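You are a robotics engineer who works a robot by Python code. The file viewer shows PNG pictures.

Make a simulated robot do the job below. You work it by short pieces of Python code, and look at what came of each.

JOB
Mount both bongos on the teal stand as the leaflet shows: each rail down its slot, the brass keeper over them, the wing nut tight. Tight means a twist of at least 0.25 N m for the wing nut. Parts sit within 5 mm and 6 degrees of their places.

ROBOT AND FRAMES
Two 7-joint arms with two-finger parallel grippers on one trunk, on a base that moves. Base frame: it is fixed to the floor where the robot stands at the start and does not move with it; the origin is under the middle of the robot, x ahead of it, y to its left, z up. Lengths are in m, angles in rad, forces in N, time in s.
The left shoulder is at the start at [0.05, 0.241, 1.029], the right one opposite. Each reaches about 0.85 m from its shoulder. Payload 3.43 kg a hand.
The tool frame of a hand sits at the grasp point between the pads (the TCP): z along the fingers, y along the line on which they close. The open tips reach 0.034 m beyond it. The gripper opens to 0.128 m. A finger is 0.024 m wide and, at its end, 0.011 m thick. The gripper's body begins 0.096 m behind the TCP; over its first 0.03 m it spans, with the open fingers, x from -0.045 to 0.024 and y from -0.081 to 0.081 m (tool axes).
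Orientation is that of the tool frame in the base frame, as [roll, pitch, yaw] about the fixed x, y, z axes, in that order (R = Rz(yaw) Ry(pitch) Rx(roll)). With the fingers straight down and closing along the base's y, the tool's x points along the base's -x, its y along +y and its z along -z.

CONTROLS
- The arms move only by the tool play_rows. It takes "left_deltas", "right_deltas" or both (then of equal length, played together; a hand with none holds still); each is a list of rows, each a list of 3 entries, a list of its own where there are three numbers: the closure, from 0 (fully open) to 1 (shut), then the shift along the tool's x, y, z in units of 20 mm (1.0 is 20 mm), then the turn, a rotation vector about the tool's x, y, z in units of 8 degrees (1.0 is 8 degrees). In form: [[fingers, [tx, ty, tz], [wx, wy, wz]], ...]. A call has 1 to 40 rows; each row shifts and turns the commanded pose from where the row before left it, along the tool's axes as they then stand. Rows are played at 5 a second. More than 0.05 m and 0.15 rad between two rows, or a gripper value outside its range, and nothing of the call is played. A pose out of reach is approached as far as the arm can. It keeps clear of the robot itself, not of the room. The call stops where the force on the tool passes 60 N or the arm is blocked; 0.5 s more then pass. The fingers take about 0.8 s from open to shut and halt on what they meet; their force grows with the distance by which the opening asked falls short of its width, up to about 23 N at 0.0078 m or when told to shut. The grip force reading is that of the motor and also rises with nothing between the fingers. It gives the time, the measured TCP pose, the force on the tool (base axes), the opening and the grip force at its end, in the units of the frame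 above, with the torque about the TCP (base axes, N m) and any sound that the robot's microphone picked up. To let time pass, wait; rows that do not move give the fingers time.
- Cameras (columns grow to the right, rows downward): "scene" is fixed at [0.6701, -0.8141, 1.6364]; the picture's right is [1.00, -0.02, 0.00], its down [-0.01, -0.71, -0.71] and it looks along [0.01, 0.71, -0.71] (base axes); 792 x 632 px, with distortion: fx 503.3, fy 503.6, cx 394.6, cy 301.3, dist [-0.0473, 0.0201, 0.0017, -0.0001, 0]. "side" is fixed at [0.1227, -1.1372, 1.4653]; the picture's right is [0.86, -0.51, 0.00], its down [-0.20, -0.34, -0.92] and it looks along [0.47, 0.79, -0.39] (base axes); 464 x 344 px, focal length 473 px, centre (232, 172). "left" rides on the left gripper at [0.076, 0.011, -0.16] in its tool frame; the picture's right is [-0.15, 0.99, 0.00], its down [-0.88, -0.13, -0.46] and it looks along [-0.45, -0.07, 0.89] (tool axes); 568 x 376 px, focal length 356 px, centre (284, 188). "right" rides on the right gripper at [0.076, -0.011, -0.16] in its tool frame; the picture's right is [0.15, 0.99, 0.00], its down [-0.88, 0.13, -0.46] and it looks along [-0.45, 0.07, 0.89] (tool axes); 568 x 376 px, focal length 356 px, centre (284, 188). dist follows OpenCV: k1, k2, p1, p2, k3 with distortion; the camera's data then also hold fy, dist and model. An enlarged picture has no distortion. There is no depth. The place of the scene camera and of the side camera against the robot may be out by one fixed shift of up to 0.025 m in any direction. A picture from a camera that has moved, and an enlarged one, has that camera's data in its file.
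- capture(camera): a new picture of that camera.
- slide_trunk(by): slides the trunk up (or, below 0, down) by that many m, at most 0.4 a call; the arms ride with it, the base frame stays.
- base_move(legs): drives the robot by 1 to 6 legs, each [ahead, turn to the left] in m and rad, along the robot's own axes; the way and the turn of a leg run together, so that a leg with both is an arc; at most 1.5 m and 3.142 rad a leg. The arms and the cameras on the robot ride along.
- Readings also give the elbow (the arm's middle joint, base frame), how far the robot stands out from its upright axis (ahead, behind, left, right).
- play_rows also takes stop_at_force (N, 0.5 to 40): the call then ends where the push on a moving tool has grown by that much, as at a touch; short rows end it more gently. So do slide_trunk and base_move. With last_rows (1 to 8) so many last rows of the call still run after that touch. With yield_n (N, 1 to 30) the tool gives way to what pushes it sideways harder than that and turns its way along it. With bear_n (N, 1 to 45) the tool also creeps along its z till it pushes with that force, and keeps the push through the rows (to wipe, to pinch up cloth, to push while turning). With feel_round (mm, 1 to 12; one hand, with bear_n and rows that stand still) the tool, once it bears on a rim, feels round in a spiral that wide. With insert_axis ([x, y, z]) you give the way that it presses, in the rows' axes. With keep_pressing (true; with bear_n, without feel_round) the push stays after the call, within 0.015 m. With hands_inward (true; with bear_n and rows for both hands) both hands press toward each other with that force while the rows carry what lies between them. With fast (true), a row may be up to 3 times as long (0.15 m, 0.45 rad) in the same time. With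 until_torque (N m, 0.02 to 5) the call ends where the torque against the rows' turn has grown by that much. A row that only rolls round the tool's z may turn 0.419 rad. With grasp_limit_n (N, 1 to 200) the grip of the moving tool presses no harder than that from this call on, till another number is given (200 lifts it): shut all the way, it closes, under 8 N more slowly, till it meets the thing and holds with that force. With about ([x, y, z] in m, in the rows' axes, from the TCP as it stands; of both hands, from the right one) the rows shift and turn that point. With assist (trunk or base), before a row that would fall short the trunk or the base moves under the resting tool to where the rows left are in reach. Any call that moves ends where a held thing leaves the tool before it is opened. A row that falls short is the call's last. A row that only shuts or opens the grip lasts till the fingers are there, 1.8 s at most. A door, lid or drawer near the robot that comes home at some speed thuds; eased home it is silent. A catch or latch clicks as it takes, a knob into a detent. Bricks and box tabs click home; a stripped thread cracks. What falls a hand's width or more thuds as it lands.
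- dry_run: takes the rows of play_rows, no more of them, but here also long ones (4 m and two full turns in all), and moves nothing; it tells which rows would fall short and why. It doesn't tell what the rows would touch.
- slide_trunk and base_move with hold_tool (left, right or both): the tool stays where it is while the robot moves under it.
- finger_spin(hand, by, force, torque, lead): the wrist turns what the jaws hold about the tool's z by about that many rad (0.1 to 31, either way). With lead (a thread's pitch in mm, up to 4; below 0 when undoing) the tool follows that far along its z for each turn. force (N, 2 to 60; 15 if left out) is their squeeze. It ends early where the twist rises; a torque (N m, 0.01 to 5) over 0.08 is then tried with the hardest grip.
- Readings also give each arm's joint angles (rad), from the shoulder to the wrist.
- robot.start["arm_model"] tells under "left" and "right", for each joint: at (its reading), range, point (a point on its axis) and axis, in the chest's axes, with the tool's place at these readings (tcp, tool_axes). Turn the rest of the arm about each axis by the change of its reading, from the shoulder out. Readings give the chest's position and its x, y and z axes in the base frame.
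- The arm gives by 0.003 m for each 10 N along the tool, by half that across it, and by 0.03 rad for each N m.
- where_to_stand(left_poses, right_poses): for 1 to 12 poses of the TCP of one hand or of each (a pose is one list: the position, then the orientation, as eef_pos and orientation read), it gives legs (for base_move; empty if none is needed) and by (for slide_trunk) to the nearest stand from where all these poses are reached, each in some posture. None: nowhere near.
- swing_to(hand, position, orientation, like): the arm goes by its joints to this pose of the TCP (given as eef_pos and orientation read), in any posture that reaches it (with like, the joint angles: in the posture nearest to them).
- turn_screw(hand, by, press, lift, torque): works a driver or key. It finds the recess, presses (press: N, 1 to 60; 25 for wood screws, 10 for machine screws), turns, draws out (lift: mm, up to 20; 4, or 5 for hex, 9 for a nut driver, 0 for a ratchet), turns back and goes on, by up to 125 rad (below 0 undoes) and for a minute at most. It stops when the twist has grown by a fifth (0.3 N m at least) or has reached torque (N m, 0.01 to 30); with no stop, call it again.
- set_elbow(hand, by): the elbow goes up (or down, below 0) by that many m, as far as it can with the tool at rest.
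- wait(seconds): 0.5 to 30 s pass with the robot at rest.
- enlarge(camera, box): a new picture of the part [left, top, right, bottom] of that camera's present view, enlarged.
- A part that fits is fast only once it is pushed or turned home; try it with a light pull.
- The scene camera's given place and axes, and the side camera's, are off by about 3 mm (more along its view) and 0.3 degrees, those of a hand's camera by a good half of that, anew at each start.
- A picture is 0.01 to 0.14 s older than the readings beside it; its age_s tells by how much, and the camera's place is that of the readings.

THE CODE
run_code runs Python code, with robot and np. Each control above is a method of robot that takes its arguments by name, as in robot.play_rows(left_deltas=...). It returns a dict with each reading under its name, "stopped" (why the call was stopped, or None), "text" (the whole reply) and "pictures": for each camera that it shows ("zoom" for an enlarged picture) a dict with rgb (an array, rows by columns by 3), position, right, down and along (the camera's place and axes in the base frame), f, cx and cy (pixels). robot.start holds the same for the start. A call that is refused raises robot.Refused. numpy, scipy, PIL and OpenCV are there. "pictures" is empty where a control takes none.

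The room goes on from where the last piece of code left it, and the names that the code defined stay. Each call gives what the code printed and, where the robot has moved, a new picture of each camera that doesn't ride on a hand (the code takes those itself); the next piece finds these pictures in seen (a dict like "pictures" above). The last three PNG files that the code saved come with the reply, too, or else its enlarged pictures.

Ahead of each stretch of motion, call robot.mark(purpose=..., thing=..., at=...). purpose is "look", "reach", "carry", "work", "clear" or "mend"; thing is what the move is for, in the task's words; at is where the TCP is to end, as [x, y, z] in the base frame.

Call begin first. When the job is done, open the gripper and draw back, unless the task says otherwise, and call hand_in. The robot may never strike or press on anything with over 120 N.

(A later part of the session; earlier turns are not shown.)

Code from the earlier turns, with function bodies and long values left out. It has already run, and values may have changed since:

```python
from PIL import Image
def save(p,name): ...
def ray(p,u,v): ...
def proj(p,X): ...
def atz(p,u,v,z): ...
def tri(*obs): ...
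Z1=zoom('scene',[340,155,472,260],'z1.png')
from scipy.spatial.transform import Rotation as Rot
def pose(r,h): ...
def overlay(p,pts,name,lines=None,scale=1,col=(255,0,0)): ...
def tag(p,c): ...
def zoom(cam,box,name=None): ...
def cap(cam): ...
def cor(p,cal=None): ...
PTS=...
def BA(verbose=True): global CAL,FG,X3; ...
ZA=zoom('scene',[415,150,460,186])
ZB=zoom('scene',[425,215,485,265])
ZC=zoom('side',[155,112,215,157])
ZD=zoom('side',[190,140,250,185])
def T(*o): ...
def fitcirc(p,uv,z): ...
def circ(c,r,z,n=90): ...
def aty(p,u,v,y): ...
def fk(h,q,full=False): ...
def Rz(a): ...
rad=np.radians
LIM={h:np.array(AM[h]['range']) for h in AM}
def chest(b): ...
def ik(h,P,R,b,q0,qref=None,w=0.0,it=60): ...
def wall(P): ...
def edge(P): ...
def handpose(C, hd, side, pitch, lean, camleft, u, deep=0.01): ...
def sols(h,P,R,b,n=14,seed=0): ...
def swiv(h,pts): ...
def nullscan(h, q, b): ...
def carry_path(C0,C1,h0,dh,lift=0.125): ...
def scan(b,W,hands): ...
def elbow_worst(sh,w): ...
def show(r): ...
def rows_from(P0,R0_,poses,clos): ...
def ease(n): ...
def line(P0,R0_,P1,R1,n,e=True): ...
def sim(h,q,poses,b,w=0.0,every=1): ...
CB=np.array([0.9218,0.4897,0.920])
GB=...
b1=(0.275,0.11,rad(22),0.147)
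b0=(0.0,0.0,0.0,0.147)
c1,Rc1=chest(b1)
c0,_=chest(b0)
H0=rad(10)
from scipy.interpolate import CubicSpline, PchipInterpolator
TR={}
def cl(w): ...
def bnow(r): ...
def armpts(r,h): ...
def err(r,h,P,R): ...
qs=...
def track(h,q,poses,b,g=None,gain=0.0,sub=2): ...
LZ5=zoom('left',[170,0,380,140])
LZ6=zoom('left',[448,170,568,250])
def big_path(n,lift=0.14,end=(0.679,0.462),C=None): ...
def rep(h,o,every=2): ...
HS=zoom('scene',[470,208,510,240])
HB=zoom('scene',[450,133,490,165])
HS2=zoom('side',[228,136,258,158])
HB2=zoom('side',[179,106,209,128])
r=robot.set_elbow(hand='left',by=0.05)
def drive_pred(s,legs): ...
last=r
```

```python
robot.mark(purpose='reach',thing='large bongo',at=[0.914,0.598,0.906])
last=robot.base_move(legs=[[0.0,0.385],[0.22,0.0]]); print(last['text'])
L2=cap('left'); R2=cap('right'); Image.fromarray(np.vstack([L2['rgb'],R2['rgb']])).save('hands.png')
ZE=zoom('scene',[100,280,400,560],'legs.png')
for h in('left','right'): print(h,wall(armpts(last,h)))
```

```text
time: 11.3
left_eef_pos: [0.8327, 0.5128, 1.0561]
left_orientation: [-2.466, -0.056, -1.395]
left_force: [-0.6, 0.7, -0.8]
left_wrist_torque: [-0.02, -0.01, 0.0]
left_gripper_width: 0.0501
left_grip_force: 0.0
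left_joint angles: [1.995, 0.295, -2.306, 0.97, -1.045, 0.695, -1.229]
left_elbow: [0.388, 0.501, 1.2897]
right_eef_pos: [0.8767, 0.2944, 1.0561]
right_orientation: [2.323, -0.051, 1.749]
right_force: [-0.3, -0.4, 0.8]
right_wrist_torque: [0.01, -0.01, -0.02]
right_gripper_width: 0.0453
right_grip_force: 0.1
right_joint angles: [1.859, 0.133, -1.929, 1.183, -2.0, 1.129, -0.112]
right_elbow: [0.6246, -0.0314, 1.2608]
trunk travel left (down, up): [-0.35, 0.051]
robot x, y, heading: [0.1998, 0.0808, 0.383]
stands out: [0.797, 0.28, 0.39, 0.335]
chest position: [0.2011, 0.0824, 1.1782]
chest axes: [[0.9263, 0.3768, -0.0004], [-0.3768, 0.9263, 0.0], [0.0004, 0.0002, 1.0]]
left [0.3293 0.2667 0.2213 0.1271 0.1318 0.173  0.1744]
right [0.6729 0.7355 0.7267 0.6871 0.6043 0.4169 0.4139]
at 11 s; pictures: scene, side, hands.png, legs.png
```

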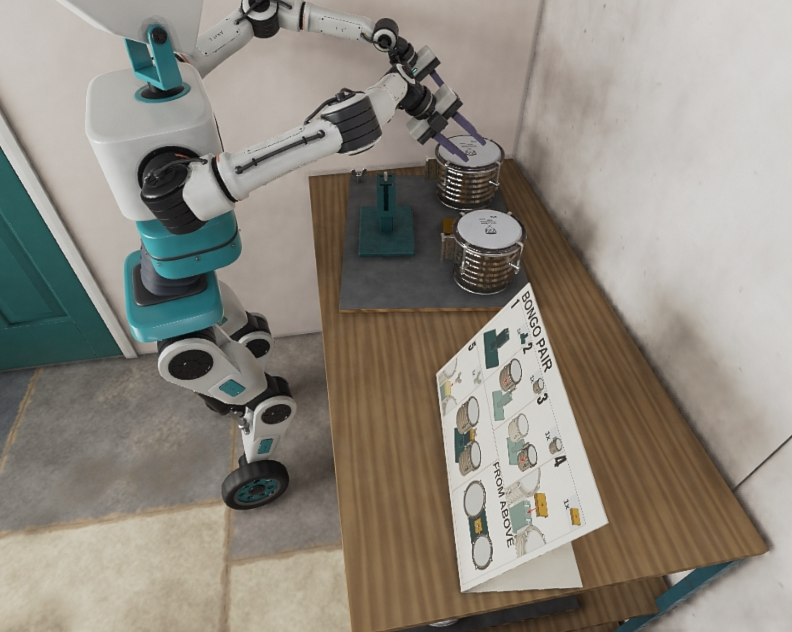

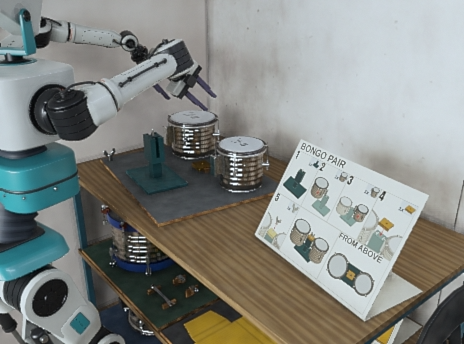

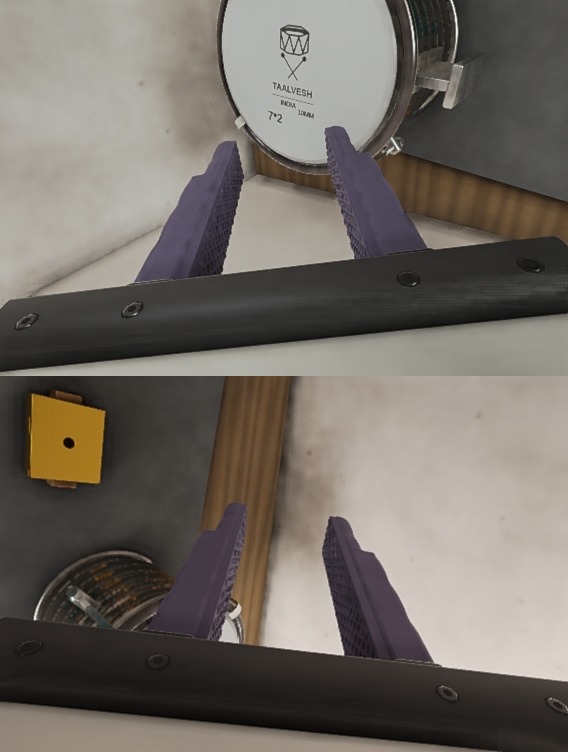

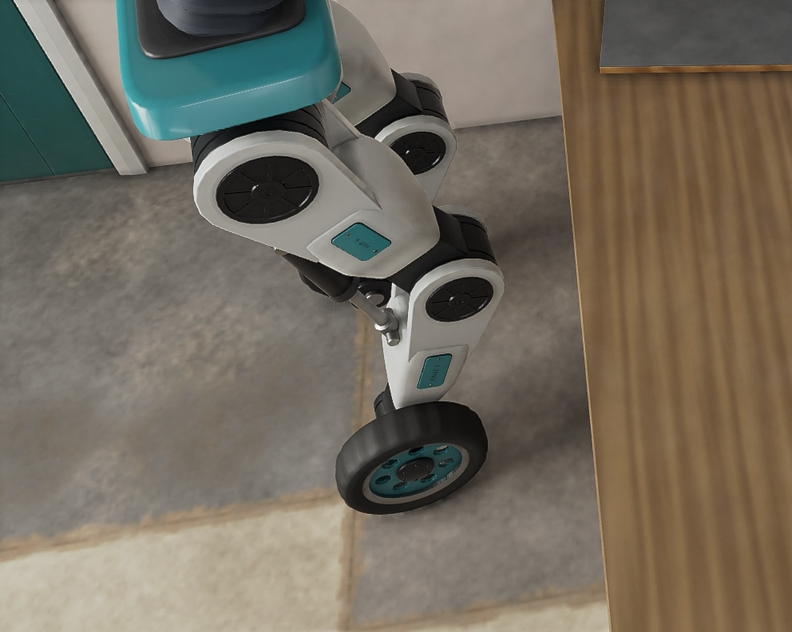

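```python
cE=cor(ZE)
print('knee',atz(cE,459,300,0.416),atz(cE,504,285,0.43),edge(atz(cE,504,285,0.43)),'wheel',edge(atz(cE,488,445,0.1)))
cL=cor(L2)
for uv in[(256,174),(400,214),(470,237)]: P=atz(cL,*uv,0.771); print('table/wall',P,wall(P))
LZ7=zoom('left',[240,10,480,170]); RZ5=zoom('right',[0,5,165,115])
Image.fromarray(np.vstack([np.array(overlay(LZ7,None,None,scale=2)),np.array(overlay(RZ5,None,None,scale=2))])).save('a.png')
```

```text
knee [ 0.3605 -0.0484  0.416 ] [ 0.4179 -0.0364  0.43  ] [0.1068] wheel [0.1763]
table/wall [1.1164 0.7302 0.771 ] [0.0079]
table/wall [0.8544 0.6966 0.771 ] [0.0024]
table/wall [0.7674 0.6903 0.771 ] [-0.0043]
at 11 s; pictures: a.png
```

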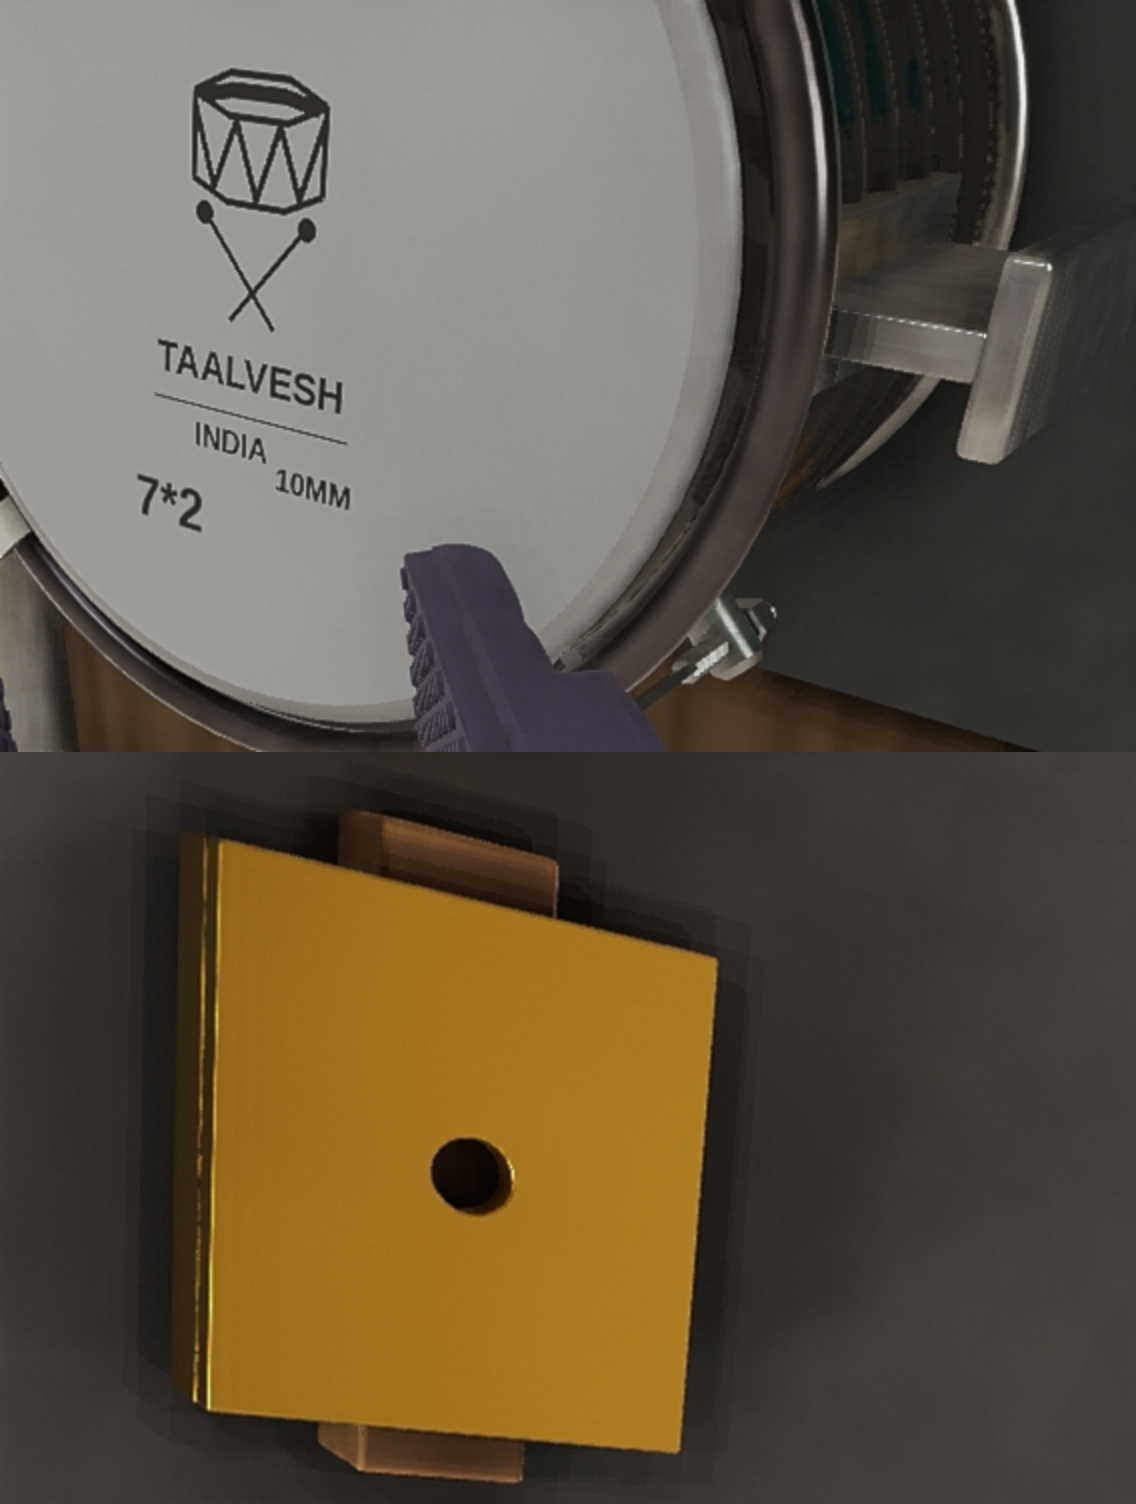

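```python
PTS['b_dot+'].append((LZ7,102.5,106,1.5)); PTS['b_dot-'].append((LZ7,153.5,115.3,1.5)); PTS['b_star'].append((LZ7,84,247.5,1.5))
PTS.update({'k--':[(ZB,257,221,2),(ZD,76.5,218.5,1.5),(RZ5,105,329,2)],'k-+':[(ZB,232,42,2),(ZD,16,176,1.5),(RZ5,110.5,44.5,2)],
 'k++':[(ZD,116,152,1.5),(RZ5,359,104,2)],'khole':[(ZD,96,183,1.5),(RZ5,236.5,212.5,2)],
 'b_railn':[(ZA,238,211,2),(ZC,90,125,1.5),(LZ7,515,129,3)],'b_railf':[(ZA,230,134,2),(ZC,66.5,109.5,1.5),(LZ7,489,229,3)],
 's_railn':[(ZB,246,325,2),(ZD,196.5,137.5,1.5),(LZ5,396,153,3)],'s_railf':[(ZB,235,228,2),(ZD,165.5,115,1.5),(LZ5,417,245,3)]})
BA()
last=robot.base_move(legs=[[0.08,0.0]]); show(last)
for h in('left','right'): print(h,wall(armpts(last,h)))
```

```text
shift [ 0.0084 -0.0139  0.0088]
[[ 0.0003 -0.0004  0.0028 -0.0018  0.003   0.0024]
 [ 0.0004 -0.     -0.005  -0.005  -0.0004  0.0008]
 [ 0.0017 -0.0008 -0.0009 -0.0024 -0.0014 -0.0005]
 [-0.001  -0.0016  0.0023  0.003  -0.0002 -0.0014]]
finger [-0.0004  0.0004 -0.0008]
studtop [0.6795 0.3091 0.9684] +- [0.0005 0.0024 0.0017]
studbase [0.6793 0.3052 0.9468] +- [0.0007 0.001  0.0013]
b-- [0.6556 0.2709 0.9459] +- [0.0004 0.0003 0.0011]
b-+ [0.6558 0.3404 0.9458] +- [0.0004 0.0004 0.0011]
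b+- [0.7032 0.2713 0.9458] +- [0.0005 0.0022 0.0017]
blow-- [0.6558 0.2701 0.8569] +- [0.0004 0.0004 0.0013]
nut [0.5964 0.5684 0.807 ] +- [0.0007 0.0016 0.0021]
mat-- [0.564  0.0057 0.7809] +- [0.0004 0.0005 0.0014]
plate-- [0.606  0.1985 0.7915] +- [0.0006 0.0008 0.0015]
s_dot+ [0.9306 0.1147 0.9317] +- [0.0009 0.0005 0.001 ]
s_dot- [0.9117 0.1149 0.9316] +- [0.0009 0.0005 0.001 ]
s_star [0.9372 0.1622 0.9303] +- [0.0011 0.0015 0.0014]
s_line- [0.9022 0.1441 0.9318] +- [0.0009 0.0005 0.0011]
s_line+ [0.9402 0.1439 0.9318] +- [0.001  0.0005 0.0011]
b_dot+ [0.9333 0.4838 0.9303] +- [0.0008 0.0007 0.0012]
b_dot- [0.9103 0.4838 0.9304] +- [0.0008 0.0006 0.0012]
b_star [0.9408 0.5387 0.9302] +- [0.001  0.0009 0.0013]
blow+- [0.7031 0.2696 0.8579] +- [0.0006 0.0008 0.0017]
k-- [0.8377 0.276  0.799 ] +- [0.0007 0.0006 0.0014]
k-+ [0.8379 0.3421 0.7984] +- [0.0007 0.0007 0.0014]
k++ [0.894  0.3422 0.7992] +- [0.001  0.0007 0.0016]
khole [0.8657 0.3092 0.8001] +- [0.0009 0.0007 0.0015]
b_railn [0.7991 0.4755 0.9042] +- [0.0007 0.0009 0.0013]
b_railf [0.7994 0.5054 0.9039] +- [0.0007 0.0011 0.0014]
s_railn [0.8123 0.1056 0.9051] +- [0.0008 0.0008 0.0012]
s_railf [0.8129 0.1351 0.9052] +- [0.0008 0.0009 0.0012]
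res [ 0.2  0.3 -0.7 -0.8 -0.1 -0.3 -0.1  0.9 -0.1  0.3  0.3 -0.3 -0.6  0.8
 -0.2 -0.1  0.1 -0.1 -0.1 -0.2 -0.1 -0.1 -0.1 -0.2  0.6  0.6  0.3  0.3
 -0.2 -0.1 -0.5 -0.3 -0.2  0.5 -0.5  0.6  1.5 -0.7  0.2 -0.  -0.1 -0.2
  0.4  0.3 -0.3  0.7  0.6 -0.8 -0.1 -0.2 -0.4  0.3  0.3  0.1 -0.6  0.4
 -0.1  0.6  0.2 -0.9  0.3  0.3 -0.2  0.4  0.2 -0.6  0.2  0.2 -0.5 -0.8
  1.1  0.9  0.  -0.   0.  -0.   0.  -0.   0.  -0.   0.   0.5 -0.7 -0.2
 -1.  -0.  -0.3  0.3  0.1 -0.2 -0.5  0.2 -1.2 -0.3  2.8  0.4 -0.1  0.5
  0.1 -0.   0.  -0.   1.4 -0.5 -1.1  0.8 -0.6  0.4  1.   0.1 -1.1 -0.1
 -0.3  0.2 -0.6  0.3  0.4  0.2 -0.7  0.3  0.4  0.2  0.6 -0.2 -0.6  0.2
  0.8 -0.1  0.2 -0.2 -0.1  0.3  0.3 -0.1 -0.   0.2 -0.  -0.2  0.1  0.1
  0.2  0.  -0.4  0.1 -0.2 -0.2 -0.1 -0.1 -0.4  0.2 -0.9 -0.7  0.6 -0.1
 -0.  -0.5  0.4 -0.3  0.1 -0.2  0.4 -0.1  0.5 -0.8 -0.4 -0.4 -0.   0.3
  0.3 -0.3 -0.2 -0.1]
time 13.9
stopped stopped in leg 1: the robot was blocked (the scanner: something stands in the base's way); the commanded pose is now the measured one
left_eef_pos [0.8506, 0.5211, 1.0566]
left_orientation [-2.466, -0.056, -1.395]
left_force [0.9, 0.0, 1.0]
left_wrist_torque [-0.02, 0.01, 0.05]
left_gripper_width 0.0501
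left_grip_force 0.1
left_joint angles [1.995, 0.295, -2.306, 0.97, -1.045, 0.695, -1.229]
left_elbow [0.4068, 0.5112, 1.2902]
right_eef_pos [0.8945, 0.3014, 1.0547]
right_orientation [2.321, -0.05, 1.746]
right_force [0.0, -0.3, 0.1]
right_wrist_torque [0.02, 0.01, 0.02]
right_gripper_width 0.0453
right_grip_force 0.1
right_joint angles [1.859, 0.133, -1.929, 1.183, -2.0, 1.129, -0.112]
right_elbow [0.64, -0.0239, 1.2616]
robot x, y, heading [0.2188, 0.0897, 0.388]
chest position [0.2213, 0.0896, 1.1797]
stands out [0.797, 0.28, 0.39, 0.335]
left [0.3252 0.2626 0.2172 0.1229 0.1277 0.1688 0.1703]
right [0.6688 0.7314 0.7225 0.683  0.6002 0.4128 0.4097]
at 14 s; pictures: scene, side
```

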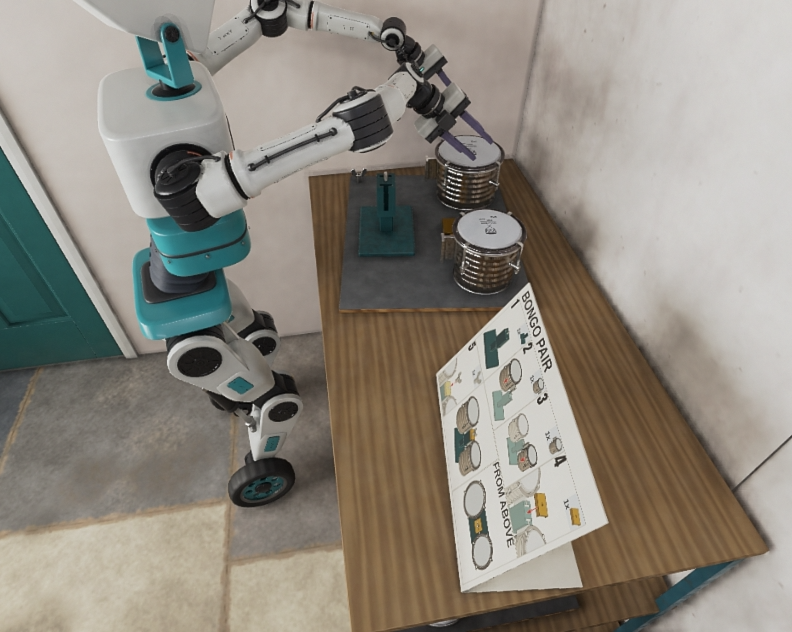

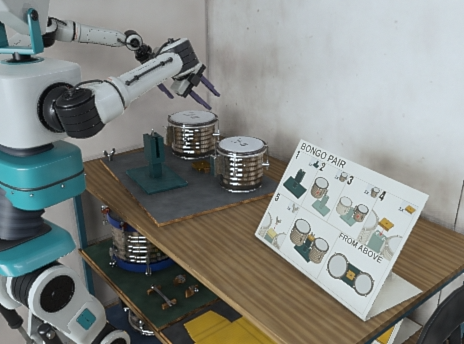

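```python
print(edge([[0.2188,0.0897,0]]))
CB=np.array([0.9225,0.4905,0.9195]); CBf=np.array([0.6795,0.4505,0.9575])
def wr(C,hd,side,p,lean=0):
    P,R=handpose(C,hd,side,rad(p),rad(lean),1,0.108,0.03*np.cos(rad(p))); return P-0.236*R[:,2]
for y in(0.12,0.15,0.18,0.21):
  for th in(10,15,20,25,30):
    b=(0.2325-0.148*y-0.002,y,rad(th),0.06); c,Rc=chest(b); sl=c+Rc@[0.05,0.241,0]; sr=c+Rc@[0.05,-0.241,0]
    o=[]
    for h0 in(6,12):
        ps=np.arange(70,4,-1)
        pl=next((p for p in ps if np.linalg.norm(wr(CB,rad(h0),1,p)-sl)<0.595),None)
        pr=next((p for p in ps if np.linalg.norm(wr(CB,rad(h0),-1,p)-sr)<0.595),None)
        pe=next((p for p in ps if np.linalg.norm(wr(CBf+[0,0,0.09],rad(h0+90),-1,p)-sr)<0.595),None)
        o.append((pl and int(pl),pr and int(pr),pe and int(pe)))
    print(y,th,'max pitch (left,right,right end)',o,'shoulder wall %.3f'%wall(sl)[0])
```

```text
[0.2853]
0.12 10 max pitch (left,right,right end) [(50, None, None), (55, None, None)] shoulder wall 0.235
0.12 15 max pitch (left,right,right end) [(41, None, None), (48, None, None)] shoulder wall 0.232
0.12 20 max pitch (left,right,right end) [(28, None, 28), (38, None, None)] shoulder wall 0.231
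0.12 25 max pitch (left,right,right end) [(None, 30, 42), (20, 33, 27)] shoulder wall 0.232
0.12 30 max pitch (left,right,right end) [(None, 46, 53), (None, 46, 43)] shoulder wall 0.235
0.15 10 max pitch (left,right,right end) [(52, None, None), (57, None, None)] shoulder wall 0.205
0.15 15 max pitch (left,right,right end) [(44, None, 20), (50, None, None)] shoulder wall 0.202
0.15 20 max pitch (left,right,right end) [(33, 28, 39), (41, 30, 17)] shoulder wall 0.201
0.15 25 max pitch (left,right,right end) [(None, 44, 50), (27, 44, 39)] shoulder wall 0.202
0.15 30 max pitch (left,right,right end) [(None, 55, 60), (None, 54, 52)] shoulder wall 0.204
0.18 10 max pitch (left,right,right end) [(54, None, None), (58, None, None)] shoulder wall 0.175
0.18 15 max pitch (left,right,right end) [(46, 23, 34), (51, 25, None)] shoulder wall 0.172
0.18 20 max pitch (left,right,right end) [(35, 42, 47), (42, 41, 34)] shoulder wall 0.171
0.18 25 max pitch (left,right,right end) [(None, 52, 58), (30, 51, 49)] shoulder wall 0.171
0.18 30 max pitch (left,right,right end) [(None, 61, 67), (None, 59, 60)] shoulder wall 0.174
0.21 10 max pitch (left,right,right end) [(55, None, 24), (59, None, None)] shoulder wall 0.144
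0.21 15 max pitch (left,right,right end) [(47, 39, 43), (52, 38, 23)] shoulder wall 0.141
0.21 20 max pitch (left,right,right end) [(37, 50, 54), (43, 49, 44)] shoulder wall 0.140
0.21 25 max pitch (left,right,right end) [(15, 59, 64), (31, 57, 57)] shoulder wall 0.141
0.21 30 max pitch (left,right,right end) [(None, 66, 70), (None, 64, 68)] shoulder wall 0.144
at 14 s; pictures: none, as the robot has not moved
```

```python
def boxpts(lo,hi,n=(3,3,3)):
    g=np.stack(np.meshgrid(*[np.linspace(l,h_,k) for l,h_,k in zip(lo,hi,n)],indexing='ij'),-1).reshape(-1,3); return g
def sph(c,r):
    k=np.arange(60)+.5; z=1-2*k/60; a=k*2.39996; return np.array(c)+r*np.c_[np.sqrt(1-z*z)*np.cos(a),np.sqrt(1-z*z)*np.sin(a),z]
def handpts(h,w):
    f=[]
    for s in(1,-1):
        f.append(boxpts([-.012,w/2,-.011],[.012,w/2+.011,.034],(3,2,10))*[1,s,1]); f.append(boxpts([-.013,w/2,-.096],[.013,w/2+.018,-.011],(3,2,14))*[1,s,1])
    body=np.vstack([boxpts([-.024,-.081,-.15],[.024,.081,-.096],(4,15,4)),boxpts([-.047,-.025,-.16],[-.024,.025,-.11],(2,3,3)),sph([0,0,-.17],.04)])
    return {'fing':np.vstack(f),'body':body,'cam':sph([.083,.012 if h=='left' else -.012,-.174],.026),'wrist':sph([0,0,-.236],.062)}
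def sd_box(P,lo,hi):
    lo,hi=np.array(lo),np.array(hi); q=np.abs(P-(lo+hi)/2)-(hi-lo)/2; return np.linalg.norm(np.maximum(q,0),axis=1)+np.minimum(q.max(1),0)
def sd_cyl(P,c,r,z0,z1):
    q=np.c_[np.linalg.norm(P[:,:2]-np.array(c[:2]),axis=1)-r,np.abs(P[:,2]-(z0+z1)/2)-(z1-z0)/2]; return np.linalg.norm(np.maximum(q,0),axis=1)+np.minimum(q.max(1),0)
def sd_drum(P,c,dz,railang,big=True,rail=True):
    rs,rh,rl,rr=(0.088,0.1005,0.113,0.1235) if big else (0.075,0.0865,0.099,0.109)
    Q=(P-[c[0],c[1],dz])@Rz(railang)
    d=np.minimum(sd_cyl(Q,[0,0],rs,0.781,0.931),sd_cyl(Q,[0,0],rh,0.905,0.926))
    for k in range(4):
        Qk=Q@Rz(rad(45+90*k)); d=np.minimum(d,sd_box(Qk,[rs,-.006,.845],[rl,.006,.87])); d=np.minimum(d,sd_box(Qk,[rs,-.004,.87],[rl-.006,.004,.93]))
    if rail: d=np.minimum(d,np.minimum(sd_box(Q,[rs,-.004,.836],[rr,.004,.905]),sd_box(Q,[rr-.003,-.015,.836],[rr+.003,.015,.905])))
    return d
def sd_stand(P): return np.minimum.reduce([sd_box(P,[.6555,.2708,.857],[.7033,.3405,.946]),sd_cyl(P,[.6794,.3056],.004,.9,.969),sd_box(P,[.605,.197,.781],[.754,.414,.793]),sd_box(P,[.661,.287,.79],[.698,.324,.86])])
def clear(h,poses,w,obs,parts=('fing','body','cam','wrist')):
    hp=handpts(h,w); out={}
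    for pn in parts:
        for on,f in obs.items():
            ds=[f(P+hp[pn]@R.T,i).min() for i,(P,R) in enumerate(poses)]; m=min(ds)
            if m<0.05: out[pn+'/'+on]=(round(float(m),3),int(np.argmin(ds)))
    return out
from scipy.spatial import cKDTree
def hh(pl_,pr_,wl,wr_):
    a=np.vstack(list(handpts('left',wl).values())); b=np.vstack(list(handpts('right',wr_).values()))
    return min(cKDTree(P+a@R.T).query(Q+b@S_.T)[0].min() for (P,R),(Q,S_) in zip(pl_,pr_))
def fwdpose(P,hd,p):  # camera forward/up
    s=np.array([np.cos(hd),np.sin(hd),0]); z=np.cos(p)*s-np.sin(p)*np.array([0,0,1.]); x=np.sin(p)*s+np.cos(p)*np.array([0,0,1.]); return np.array(P,float),np.stack([x,np.cross(z,x),z],1)
def spline_poses(keys,n,wrot=0.2):
    Ps=np.array([k[0] for k in keys]); Rs=[k[1] for k in keys]
    rv=np.array([Rot.from_matrix(R@Rs[0].T).as_rotvec() for R in Rs]); K=np.c_[Ps,rv]
    s=np.r_[0,np.cumsum(np.linalg.norm(np.diff(K*[1,1,1,wrot,wrot,wrot],axis=0),axis=1))]; f=PchipInterpolator(s/s[-1],K)
    return [(k[:3],Rot.from_rotvec(k[3:]).as_matrix()@Rs[0]) for k in f(ease(n))]
bA=bnow(last); print(bA)
HEAD=np.array([0.7992,0.4905,0.892]); PG=rad(68)
Pg,Rg=fwdpose(HEAD+[-0.002,0,0],0,PG)
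appr=spline_poses([pose(last,'left'),(Pg-0.085*Rg[:,2],Rg),(Pg,Rg)],20)
# trailer path
def trailer(H1,n):
    a=np.pi; H=HEAD[:2].copy(); out=[]
    for t in ease(n):
        Hn=HEAD[:2]+(np.array(H1)-HEAD[:2])*t; d=Hn-H; a+=(-np.sin(a)*d[0]+np.cos(a)*d[1])/0.169; H=Hn
        out.append((H.copy(),a,H-0.1235*np.array([np.cos(a),np.sin(a)])))
    return out
tr=trailer((0.724,0.421),12); print(tr[-1],np.degrees(tr[-1][1]))
print('rim to plate',min(np.linalg.norm(t[2]-[0.754,0.414]) for t in tr)-0.089,'keeper',min(t[2][1] for t in tr)-0.089-0.352)
drag=[fwdpose(np.r_[H+0.002*np.array([np.cos(a),np.sin(a)]),HEAD[2]],a-np.pi,PG) for H,a,c in tr]
OB={'wall':lambda P,i:wall(P),'stand':lambda P,i:sd_stand(P)}
print(clear('left',appr,0.055,{**OB,'drum':lambda P,i:sd_drum(P,CB,0,np.pi)}))
print(clear('left',drag,0.03,OB)); print('hands',hh(appr+drag,[pose(last,'right')]*40,0.05,0.045))
rep('left',track('left',np.array(last['left_joint angles']),appr+drag,bA),3)
```

```text
(0.2213, 0.0896, np.float64(0.38633721482131445), 0.15070000000000006)
(array([0.724, 0.421]), np.float64(3.4726779164453663), array([0.8408, 0.4611])) 198.96978822060382
rim to plate 0.009771106548433633 keeper 0.02014608843457588
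{'fing/drum': (0.012, 17)}
{'fing/stand': (0.037, 11), 'body/stand': (0.02, 11)}
hands 0.023522969034161262
  e0.000 d0.553 sw  42 wallE 0.122 wallW 0.172 [ 2.02  0.3  -2.33  1.01 -1.04  0.7  -1.13]
  e0.000 d0.537 sw  47 wallE 0.125 wallW 0.181 [ 2.11  0.3  -2.43  1.13 -1.    0.72 -0.73]
  e0.000 d0.527 sw  51 wallE 0.128 wallW 0.185 [ 2.16  0.28 -2.49  1.19 -0.9   0.76 -0.34]
  e0.000 d0.525 sw  53 wallE 0.130 wallW 0.183 [ 2.15  0.28 -2.53  1.21 -0.8   0.78 -0.06]
  e0.000 d0.525 sw  54 wallE 0.130 wallW 0.180 [ 2.11  0.27 -2.56  1.21 -0.76  0.75  0.09]
  e0.000 d0.530 sw  54 wallE 0.133 wallW 0.181 [ 2.03  0.25 -2.57  1.18 -0.76  0.69  0.11]
  e0.000 d0.553 sw  54 wallE 0.145 wallW 0.184 [ 1.87  0.19 -2.54  1.01 -0.76  0.68  0.06]
  e0.000 d0.548 sw  55 wallE 0.150 wallW 0.195 [ 1.87  0.18 -2.57  1.05 -0.8   0.64  0.17]
  e0.000 d0.522 sw  55 wallE 0.150 wallW 0.221 [ 1.94  0.18 -2.57  1.23 -0.99  0.59  0.51]
  e0.000 d0.494 sw  56 wallE 0.154 wallW 0.248 [ 2.    0.17 -2.57  1.39 -1.18  0.58  0.85]
  e0.000 d0.474 sw  57 wallE 0.159 wallW 0.268 [ 2.04  0.16 -2.57  1.5  -1.3   0.59  1.09]
  e0.000 d0.471 sw  57 wallE 0.161 wallW 0.272 [ 2.05  0.15 -2.57  1.52 -1.32  0.59  1.12]
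at 14 s; pictures: none, as the robot has not moved
```

```python
def play(lp=None,rp=None,lc=None,rc=None,dry=False,start=None,**kw):
    global last
    a={}
    if lp is not None: a['left_deltas']=rows_from(*(start or {}).get('left',pose(last,'left')),lp,lc)
    if rp is not None: a['right_deltas']=rows_from(*(start or {}).get('right',pose(last,'right')),rp,rc)
    if dry: return robot.dry_run(**a)['text']
    last=robot.play_rows(**a,**kw); return last
def brief(hs=('left','right')):
    print('t',last['time'],'stopped',last['stopped'],'chest',last['chest position'])
    for h in hs:
        A=armpts(last,h); print(h,last[h+'_eef_pos'],'F',last[h+'_force'],'T',last[h+'_wrist_torque'],'w',last[h+'_gripper_width'],'g',last[h+'_grip_force'],'q',last[h+'_joint angles'],'sw %.0f wallE %.3f'%(swiv(h,A),wall(A[3])[0]))
    for l in last['text'].split('\n'):
        if not any(l.startswith(k) for k in('time','left_','right_','trunk travel','robot x','stands out','chest','left joints','right joints')): print('  >',l)
Pr,Rr_=pose(last,'right'); rp=line(Pr,Rr_,Pr+[0.0,-0.04,0.0],Rr_,10); rp+=[rp[-1]]*10
print(hh(appr+drag,rp+[rp[-1]]*12,0.05,0.045),play(appr,rp,cl(0.055),cl(0.045),dry=True))
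robot.mark(purpose='reach',thing='rail of the large bongo',at=Pg.tolist())
play(appr,rp,cl(0.055),cl(0.045)); brief(); print(err(last,'left',Pg,Rg))
L3=cap('left'); overlay(L3,None,'a.png',scale=2); zoom('scene',[380,90,520,215],'b.png');
```

```text
0.025595895054325357 every row is in reach
t 18.7 stopped stopped in row 19 (left hand): the force on the tool passed its limit at 66 N (the readings are from after the stop); the commanded pose is now the measured one chest [0.2187, 0.0897, 1.1789]
left [0.7771, 0.4898, 0.9597] F [-0.5, 0.9, 4.5] T [-0.03, -0.08, -0.01] w 0.0549 g 0.1 q [1.871, 0.401, -2.166, 1.155, -1.204, 0.869, 0.258] sw 31 wallE 0.093
right [0.8923, 0.2611, 1.0551] F [1.1, 0.2, 0.8] T [-0.01, 0.03, -0.01] w 0.0453 g 0.1 q [1.89, 0.265, -1.944, 1.353, -2.032, 1.131, -0.07] sw 24 wallE 0.724
  > stops so far: 2, the hardest at 66 N
  > stopped in row 19 (left hand): the force on the tool passed its limit at 66 N (the readings are from after the stop); the commanded pose is now the measured one
(array([-20.1,  -0.7,  67.7]), array([-0.61, -1.66, -0.2 ]))
at 19 s; hardest force stop 66 N; pictures: scene, side, a.png, b.png
```

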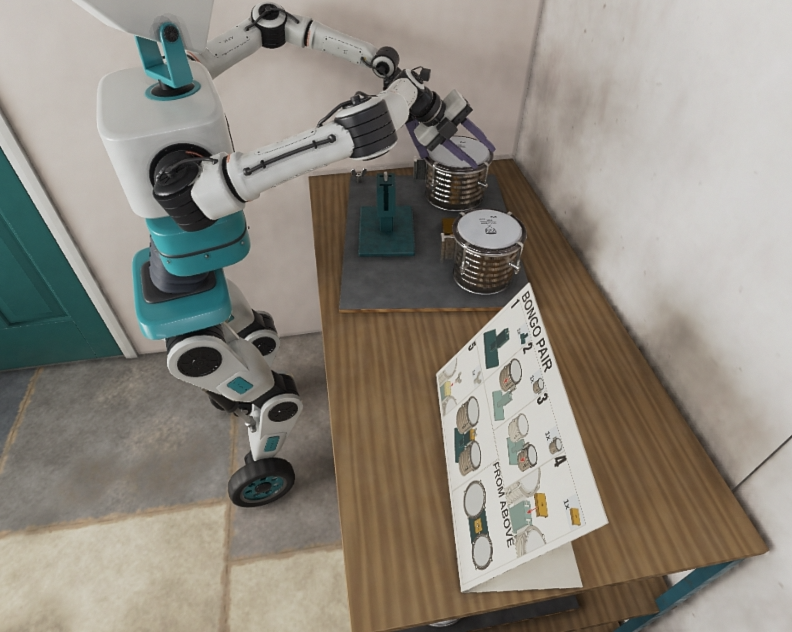

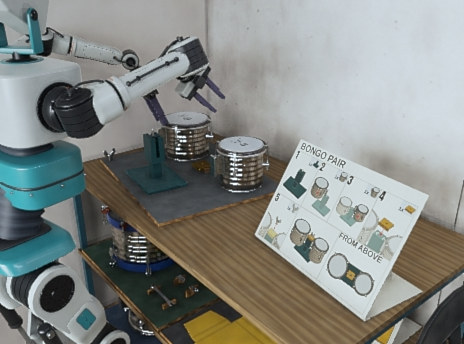

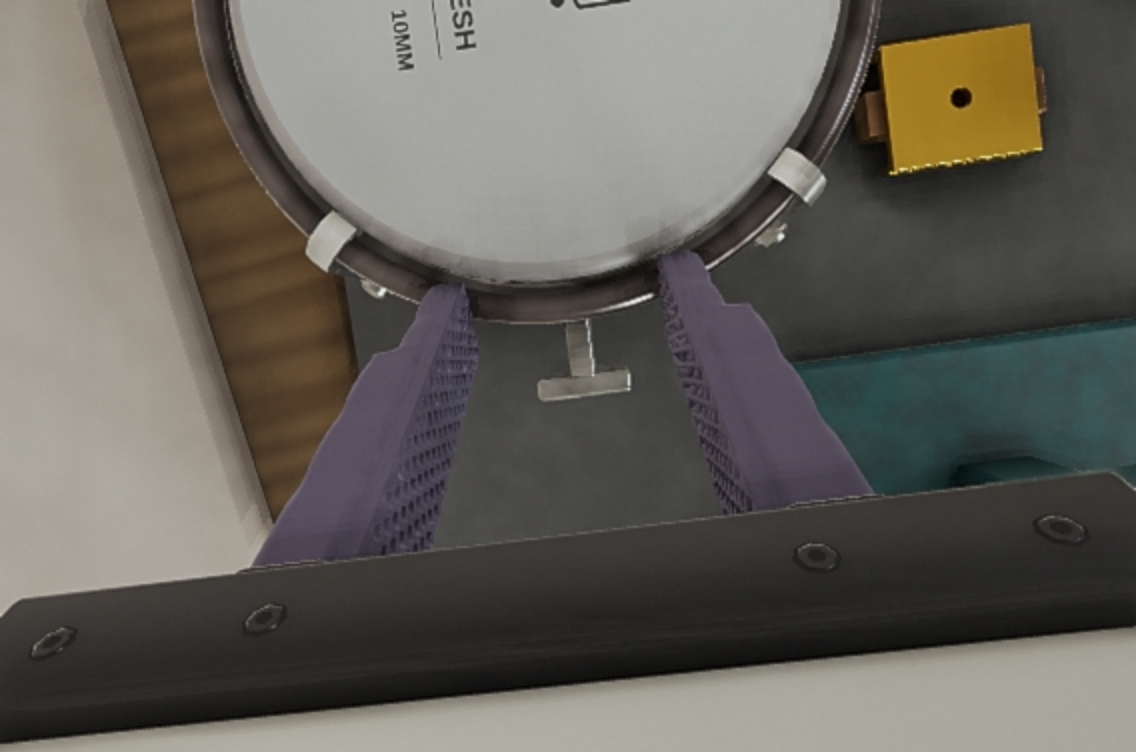

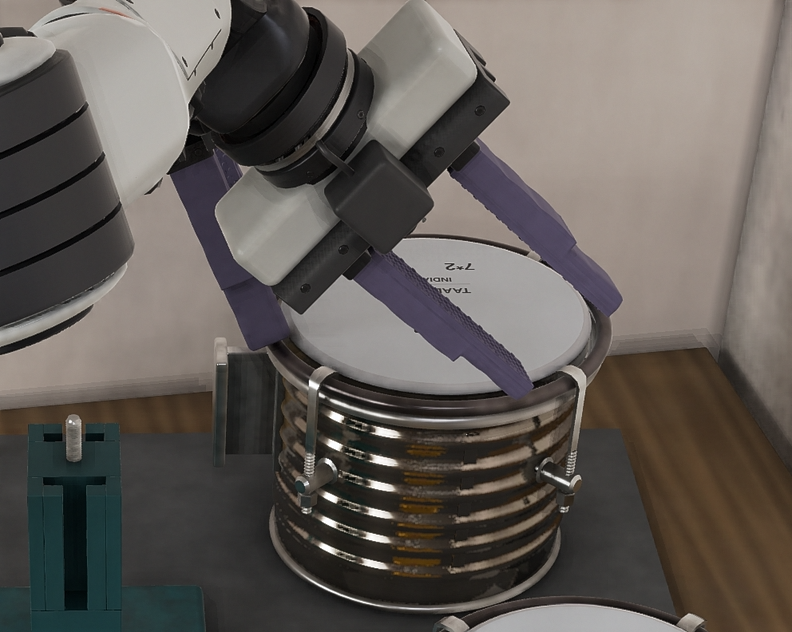

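```python
hp=handpts('left',0.055)['fing']
for i,(P,R) in enumerate(appr):
    Q=P+hp@R.T; k=np.argmin(Q[:,2]); f=P+R@[0.012,0,0.034]
    print(i+1,P,'front corner',f,'clear %.3f'%sd_drum(Q,CB,0,np.pi).min())
c3=cor(L3)
print('rail head',[atz(c3,u/2,v/2,0.9045) for u,v in[(537,381),(630,369),(540,402),(632,390)]])
print('hoop',fitcirc(L3,[(192/2,10/2),(240/2,155/2),(290/2,225/2),(400/2,292/2),(530/2,323/2),(620/2,314/2),(740/2,245/2),(840/2,135/2),(878/2,20/2)],0.921))
ZS=zoom('side',[135,85,225,165]); overlay(ZS,None,'a.png',scale=2); zoom('scene',[405,135,455,180],'b.png');
```

```text
1 [0.8433 0.5194 1.0565] front corner [0.8669 0.5103 1.0308] clear 0.075
2 [0.8342 0.5172 1.056 ] front corner [0.8582 0.5088 1.0305] clear 0.075
3 [0.8241 0.5147 1.055 ] front corner [0.8485 0.507  1.0296] clear 0.077
4 [0.8136 0.5118 1.0531] front corner [0.8384 0.505  1.0277] clear 0.080
5 [0.8035 0.5088 1.0502] front corner [0.8285 0.503  1.0249] clear 0.081
6 [0.7943 0.5057 1.0462] front corner [0.8193 0.501  1.0208] clear 0.083
7 [0.7862 0.5027 1.041 ] front corner [0.8112 0.499  1.0153] clear 0.083
8 [0.7795 0.4999 1.0345] front corner [0.8045 0.4971 1.0086] clear 0.081
9 [0.7743 0.4973 1.0269] front corner [0.7991 0.4954 1.0007] clear 0.077
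10 [0.7705 0.4951 1.0181] front corner [0.795  0.4938 0.9918] clear 0.071
11 [0.7679 0.4933 1.0086] front corner [0.7922 0.4925 0.9819] clear 0.064
12 [0.7664 0.4919 0.9984] front corner [0.7905 0.4915 0.9715] clear 0.057
13 [0.7657 0.491  0.9878] front corner [0.7896 0.4909 0.9608] clear 0.049
14 [0.7654 0.4906 0.9771] front corner [0.7893 0.4906 0.9501] clear 0.043
15 [0.7659 0.4905 0.9661] front corner [0.7897 0.4905 0.9391] clear 0.037
16 [0.7705 0.4905 0.9507] front corner [0.7944 0.4905 0.9236] clear 0.022
17 [0.7778 0.4905 0.9331] front corner [0.8017 0.4905 0.9061] clear 0.013
18 [0.7855 0.4905 0.9164] front corner [0.8093 0.4905 0.8894] clear 0.012
19 [0.7922 0.4905 0.9024] front corner [0.816  0.4905 0.8754] clear 0.012
20 [0.7972 0.4905 0.892 ] front corner [0.8211 0.4905 0.865 ] clear 0.012
rail head [array([0.7692, 0.5026, 0.9045]), array([0.769 , 0.4719, 0.9045]), array([0.7622, 0.5026, 0.9045]), array([0.7621, 0.4721, 0.9045])]
hoop (array([0.89  , 0.4864]), np.float64(0.10285047935934694), array([-0.0001, -0.0001,  0.0009, -0.0012,  0.0001,  0.0011, -0.0012,
        0.0005, -0.0001]))
at 19 s; pictures: a.png, b.png
```

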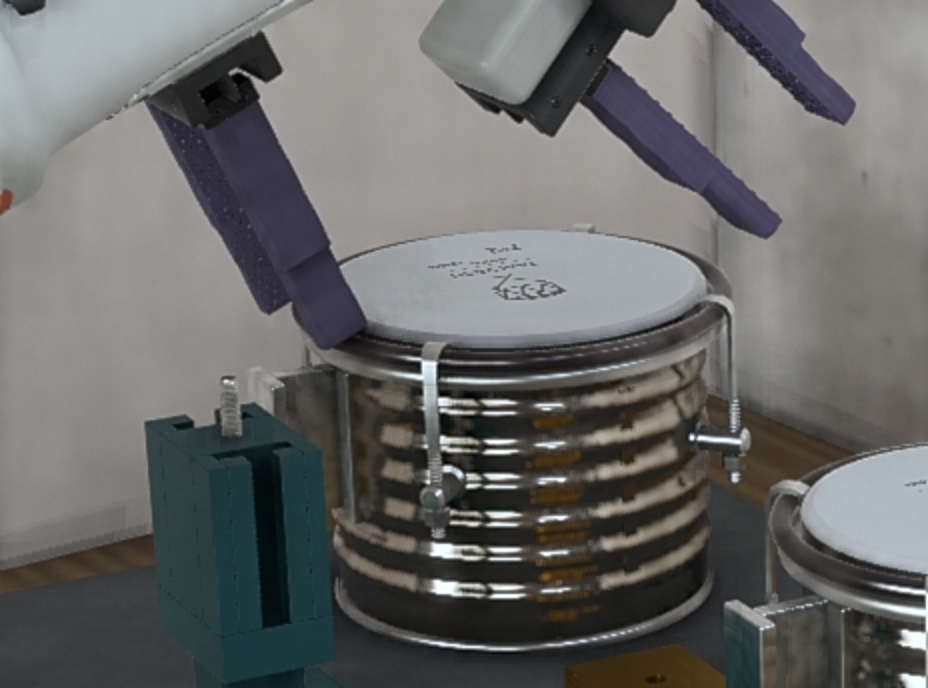

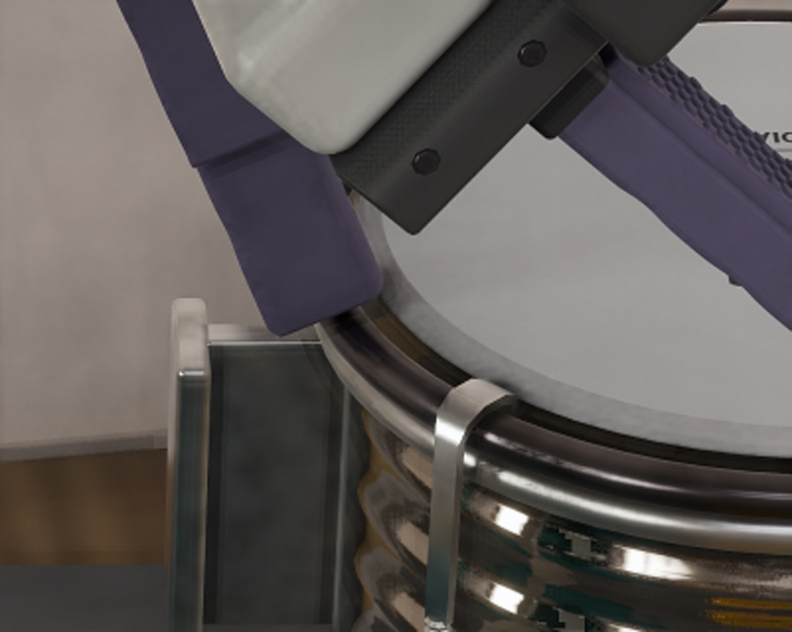

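```python
def track(h,q,poses,b,m=0.4,gain=0.5,sub=4):
    lo,hi=LIM[h].T; out=[]; q=np.array(q,float)
    for P,R in poses:
        for s in range(sub):
            q,e,pts=ik(h,P,R,b,q)
            g=-(np.maximum(0,m-(hi-q))-np.maximum(0,m-(q-lo)))
            if np.abs(g).max()<1e-3: break
            p,r_,pp,ax=fk(h,q,True); J=np.r_[np.cross(ax,p-pp).T,0.3*ax.T]; n=np.linalg.svd(J)[2][-1]
            q=np.clip(q+gain*n*(n@g),lo,hi)
        q,e,pts=ik(h,P,R,b,q); out.append((q,e,pts))
    return out
for gain in(0.1,0.3,1.0):
    for h in qs:
        P,R=fk(h,qs[h]); o=track(h,qs[h],line(P+c0,R,*TR[h],20),b0,gain=gain)[-1]; print(gain,h,np.round(o[0],2))
print('real',[1.813,0.394,-1.855,0.976,-1.491,0.892,-1.141],[1.861,0.131,-1.929,1.18,-1.997,1.131,-0.112])
rep('left',track('left',[1.995,0.295,-2.306,0.97,-1.045,0.695,-1.229],appr,bA,gain=1.0),1)
print(last['stands out'],last['left_elbow'])
zoom('scene',[190,0,350,110],'a.png'); overlay(zoom('side',[40,15,190,115]),None,'b.png',scale=2);
```

```text
0.1 left [ 1.87  0.38 -1.98  0.98 -1.39  0.84 -1.14]
0.1 right [ 1.86  0.13 -1.92  1.18 -2.    1.13 -0.12]
0.3 left [ 1.95  0.33 -2.18  0.98 -1.2   0.75 -1.17]
0.3 right [ 1.98  0.07 -2.14  1.18 -1.82  1.   -0.07]
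1.0 left [ 1.95  0.34 -2.17  0.98 -1.21  0.75 -1.17]
1.0 right [ 2.    0.06 -2.17  1.18 -1.8   0.98 -0.06]
real [1.813, 0.394, -1.855, 0.976, -1.491, 0.892, -1.141] [1.861, 0.131, -1.929, 1.18, -1.997, 1.131, -0.112]
  e0.000 d0.553 sw  34 wallE 0.111 wallW 0.172 [ 1.97  0.34 -2.19  1.01 -1.2   0.76 -1.08]
  e0.000 d0.547 sw  33 wallE 0.106 wallW 0.175 [ 1.98  0.36 -2.17  1.05 -1.25  0.79 -0.94]
  e0.000 d0.542 sw  32 wallE 0.103 wallW 0.178 [ 1.99  0.37 -2.17  1.09 -1.27  0.82 -0.79]
  e0.000 d0.537 sw  32 wallE 0.100 wallW 0.181 [ 2.    0.39 -2.17  1.13 -1.28  0.85 -0.64]
  e0.000 d0.532 sw  32 wallE 0.098 wallW 0.184 [ 2.01  0.4  -2.17  1.16 -1.28  0.88 -0.5 ]
  e0.000 d0.529 sw  32 wallE 0.096 wallW 0.185 [ 2.02  0.4  -2.17  1.18 -1.27  0.91 -0.35]
  e0.000 d0.527 sw  32 wallE 0.095 wallW 0.185 [ 2.02  0.41 -2.17  1.19 -1.25  0.93 -0.22]
  e0.000 d0.526 sw  32 wallE 0.093 wallW 0.185 [ 2.02  0.41 -2.17  1.2  -1.24  0.95 -0.1 ]
  e0.000 d0.525 sw  32 wallE 0.092 wallW 0.184 [ 2.01  0.42 -2.17  1.21 -1.22  0.96  0.  ]
  e0.000 d0.524 sw  31 wallE 0.091 wallW 0.183 [ 2.    0.42 -2.17  1.21 -1.21  0.96  0.09]
  e0.000 d0.524 sw  31 wallE 0.090 wallW 0.182 [ 1.98  0.42 -2.17  1.21 -1.2   0.96  0.16]
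  e0.000 d0.525 sw  31 wallE 0.089 wallW 0.181 [ 1.96  0.42 -2.17  1.21 -1.2   0.95  0.22]
  e0.000 d0.525 sw  31 wallE 0.089 wallW 0.180 [ 1.94  0.43 -2.17  1.21 -1.2   0.94  0.26]
  e0.000 d0.525 sw  31 wallE 0.088 wallW 0.180 [ 1.92  0.43 -2.17  1.21 -1.21  0.92  0.28]
  e0.000 d0.525 sw  31 wallE 0.088 wallW 0.180 [ 1.9   0.42 -2.17  1.21 -1.22  0.91  0.29]
  e0.000 d0.530 sw  31 wallE 0.091 wallW 0.181 [ 1.86  0.41 -2.17  1.18 -1.23  0.89  0.28]
  e0.000 d0.537 sw  31 wallE 0.097 wallW 0.182 [ 1.82  0.38 -2.17  1.13 -1.23  0.87  0.26]
  e0.000 d0.546 sw  31 wallE 0.105 wallW 0.183 [ 1.77  0.35 -2.16  1.07 -1.23  0.85  0.24]
  e0.000 d0.553 sw  31 wallE 0.111 wallW 0.184 [ 1.73  0.33 -2.16  1.01 -1.22  0.84  0.22]
  e0.000 d0.559 sw  31 wallE 0.117 wallW 0.185 [ 1.7   0.31 -2.15  0.96 -1.21  0.84  0.2 ]
[0.737, 0.28, 0.422, 0.375] [0.3945, 0.537, 1.255]
at 19 s; pictures: a.png, b.png
```

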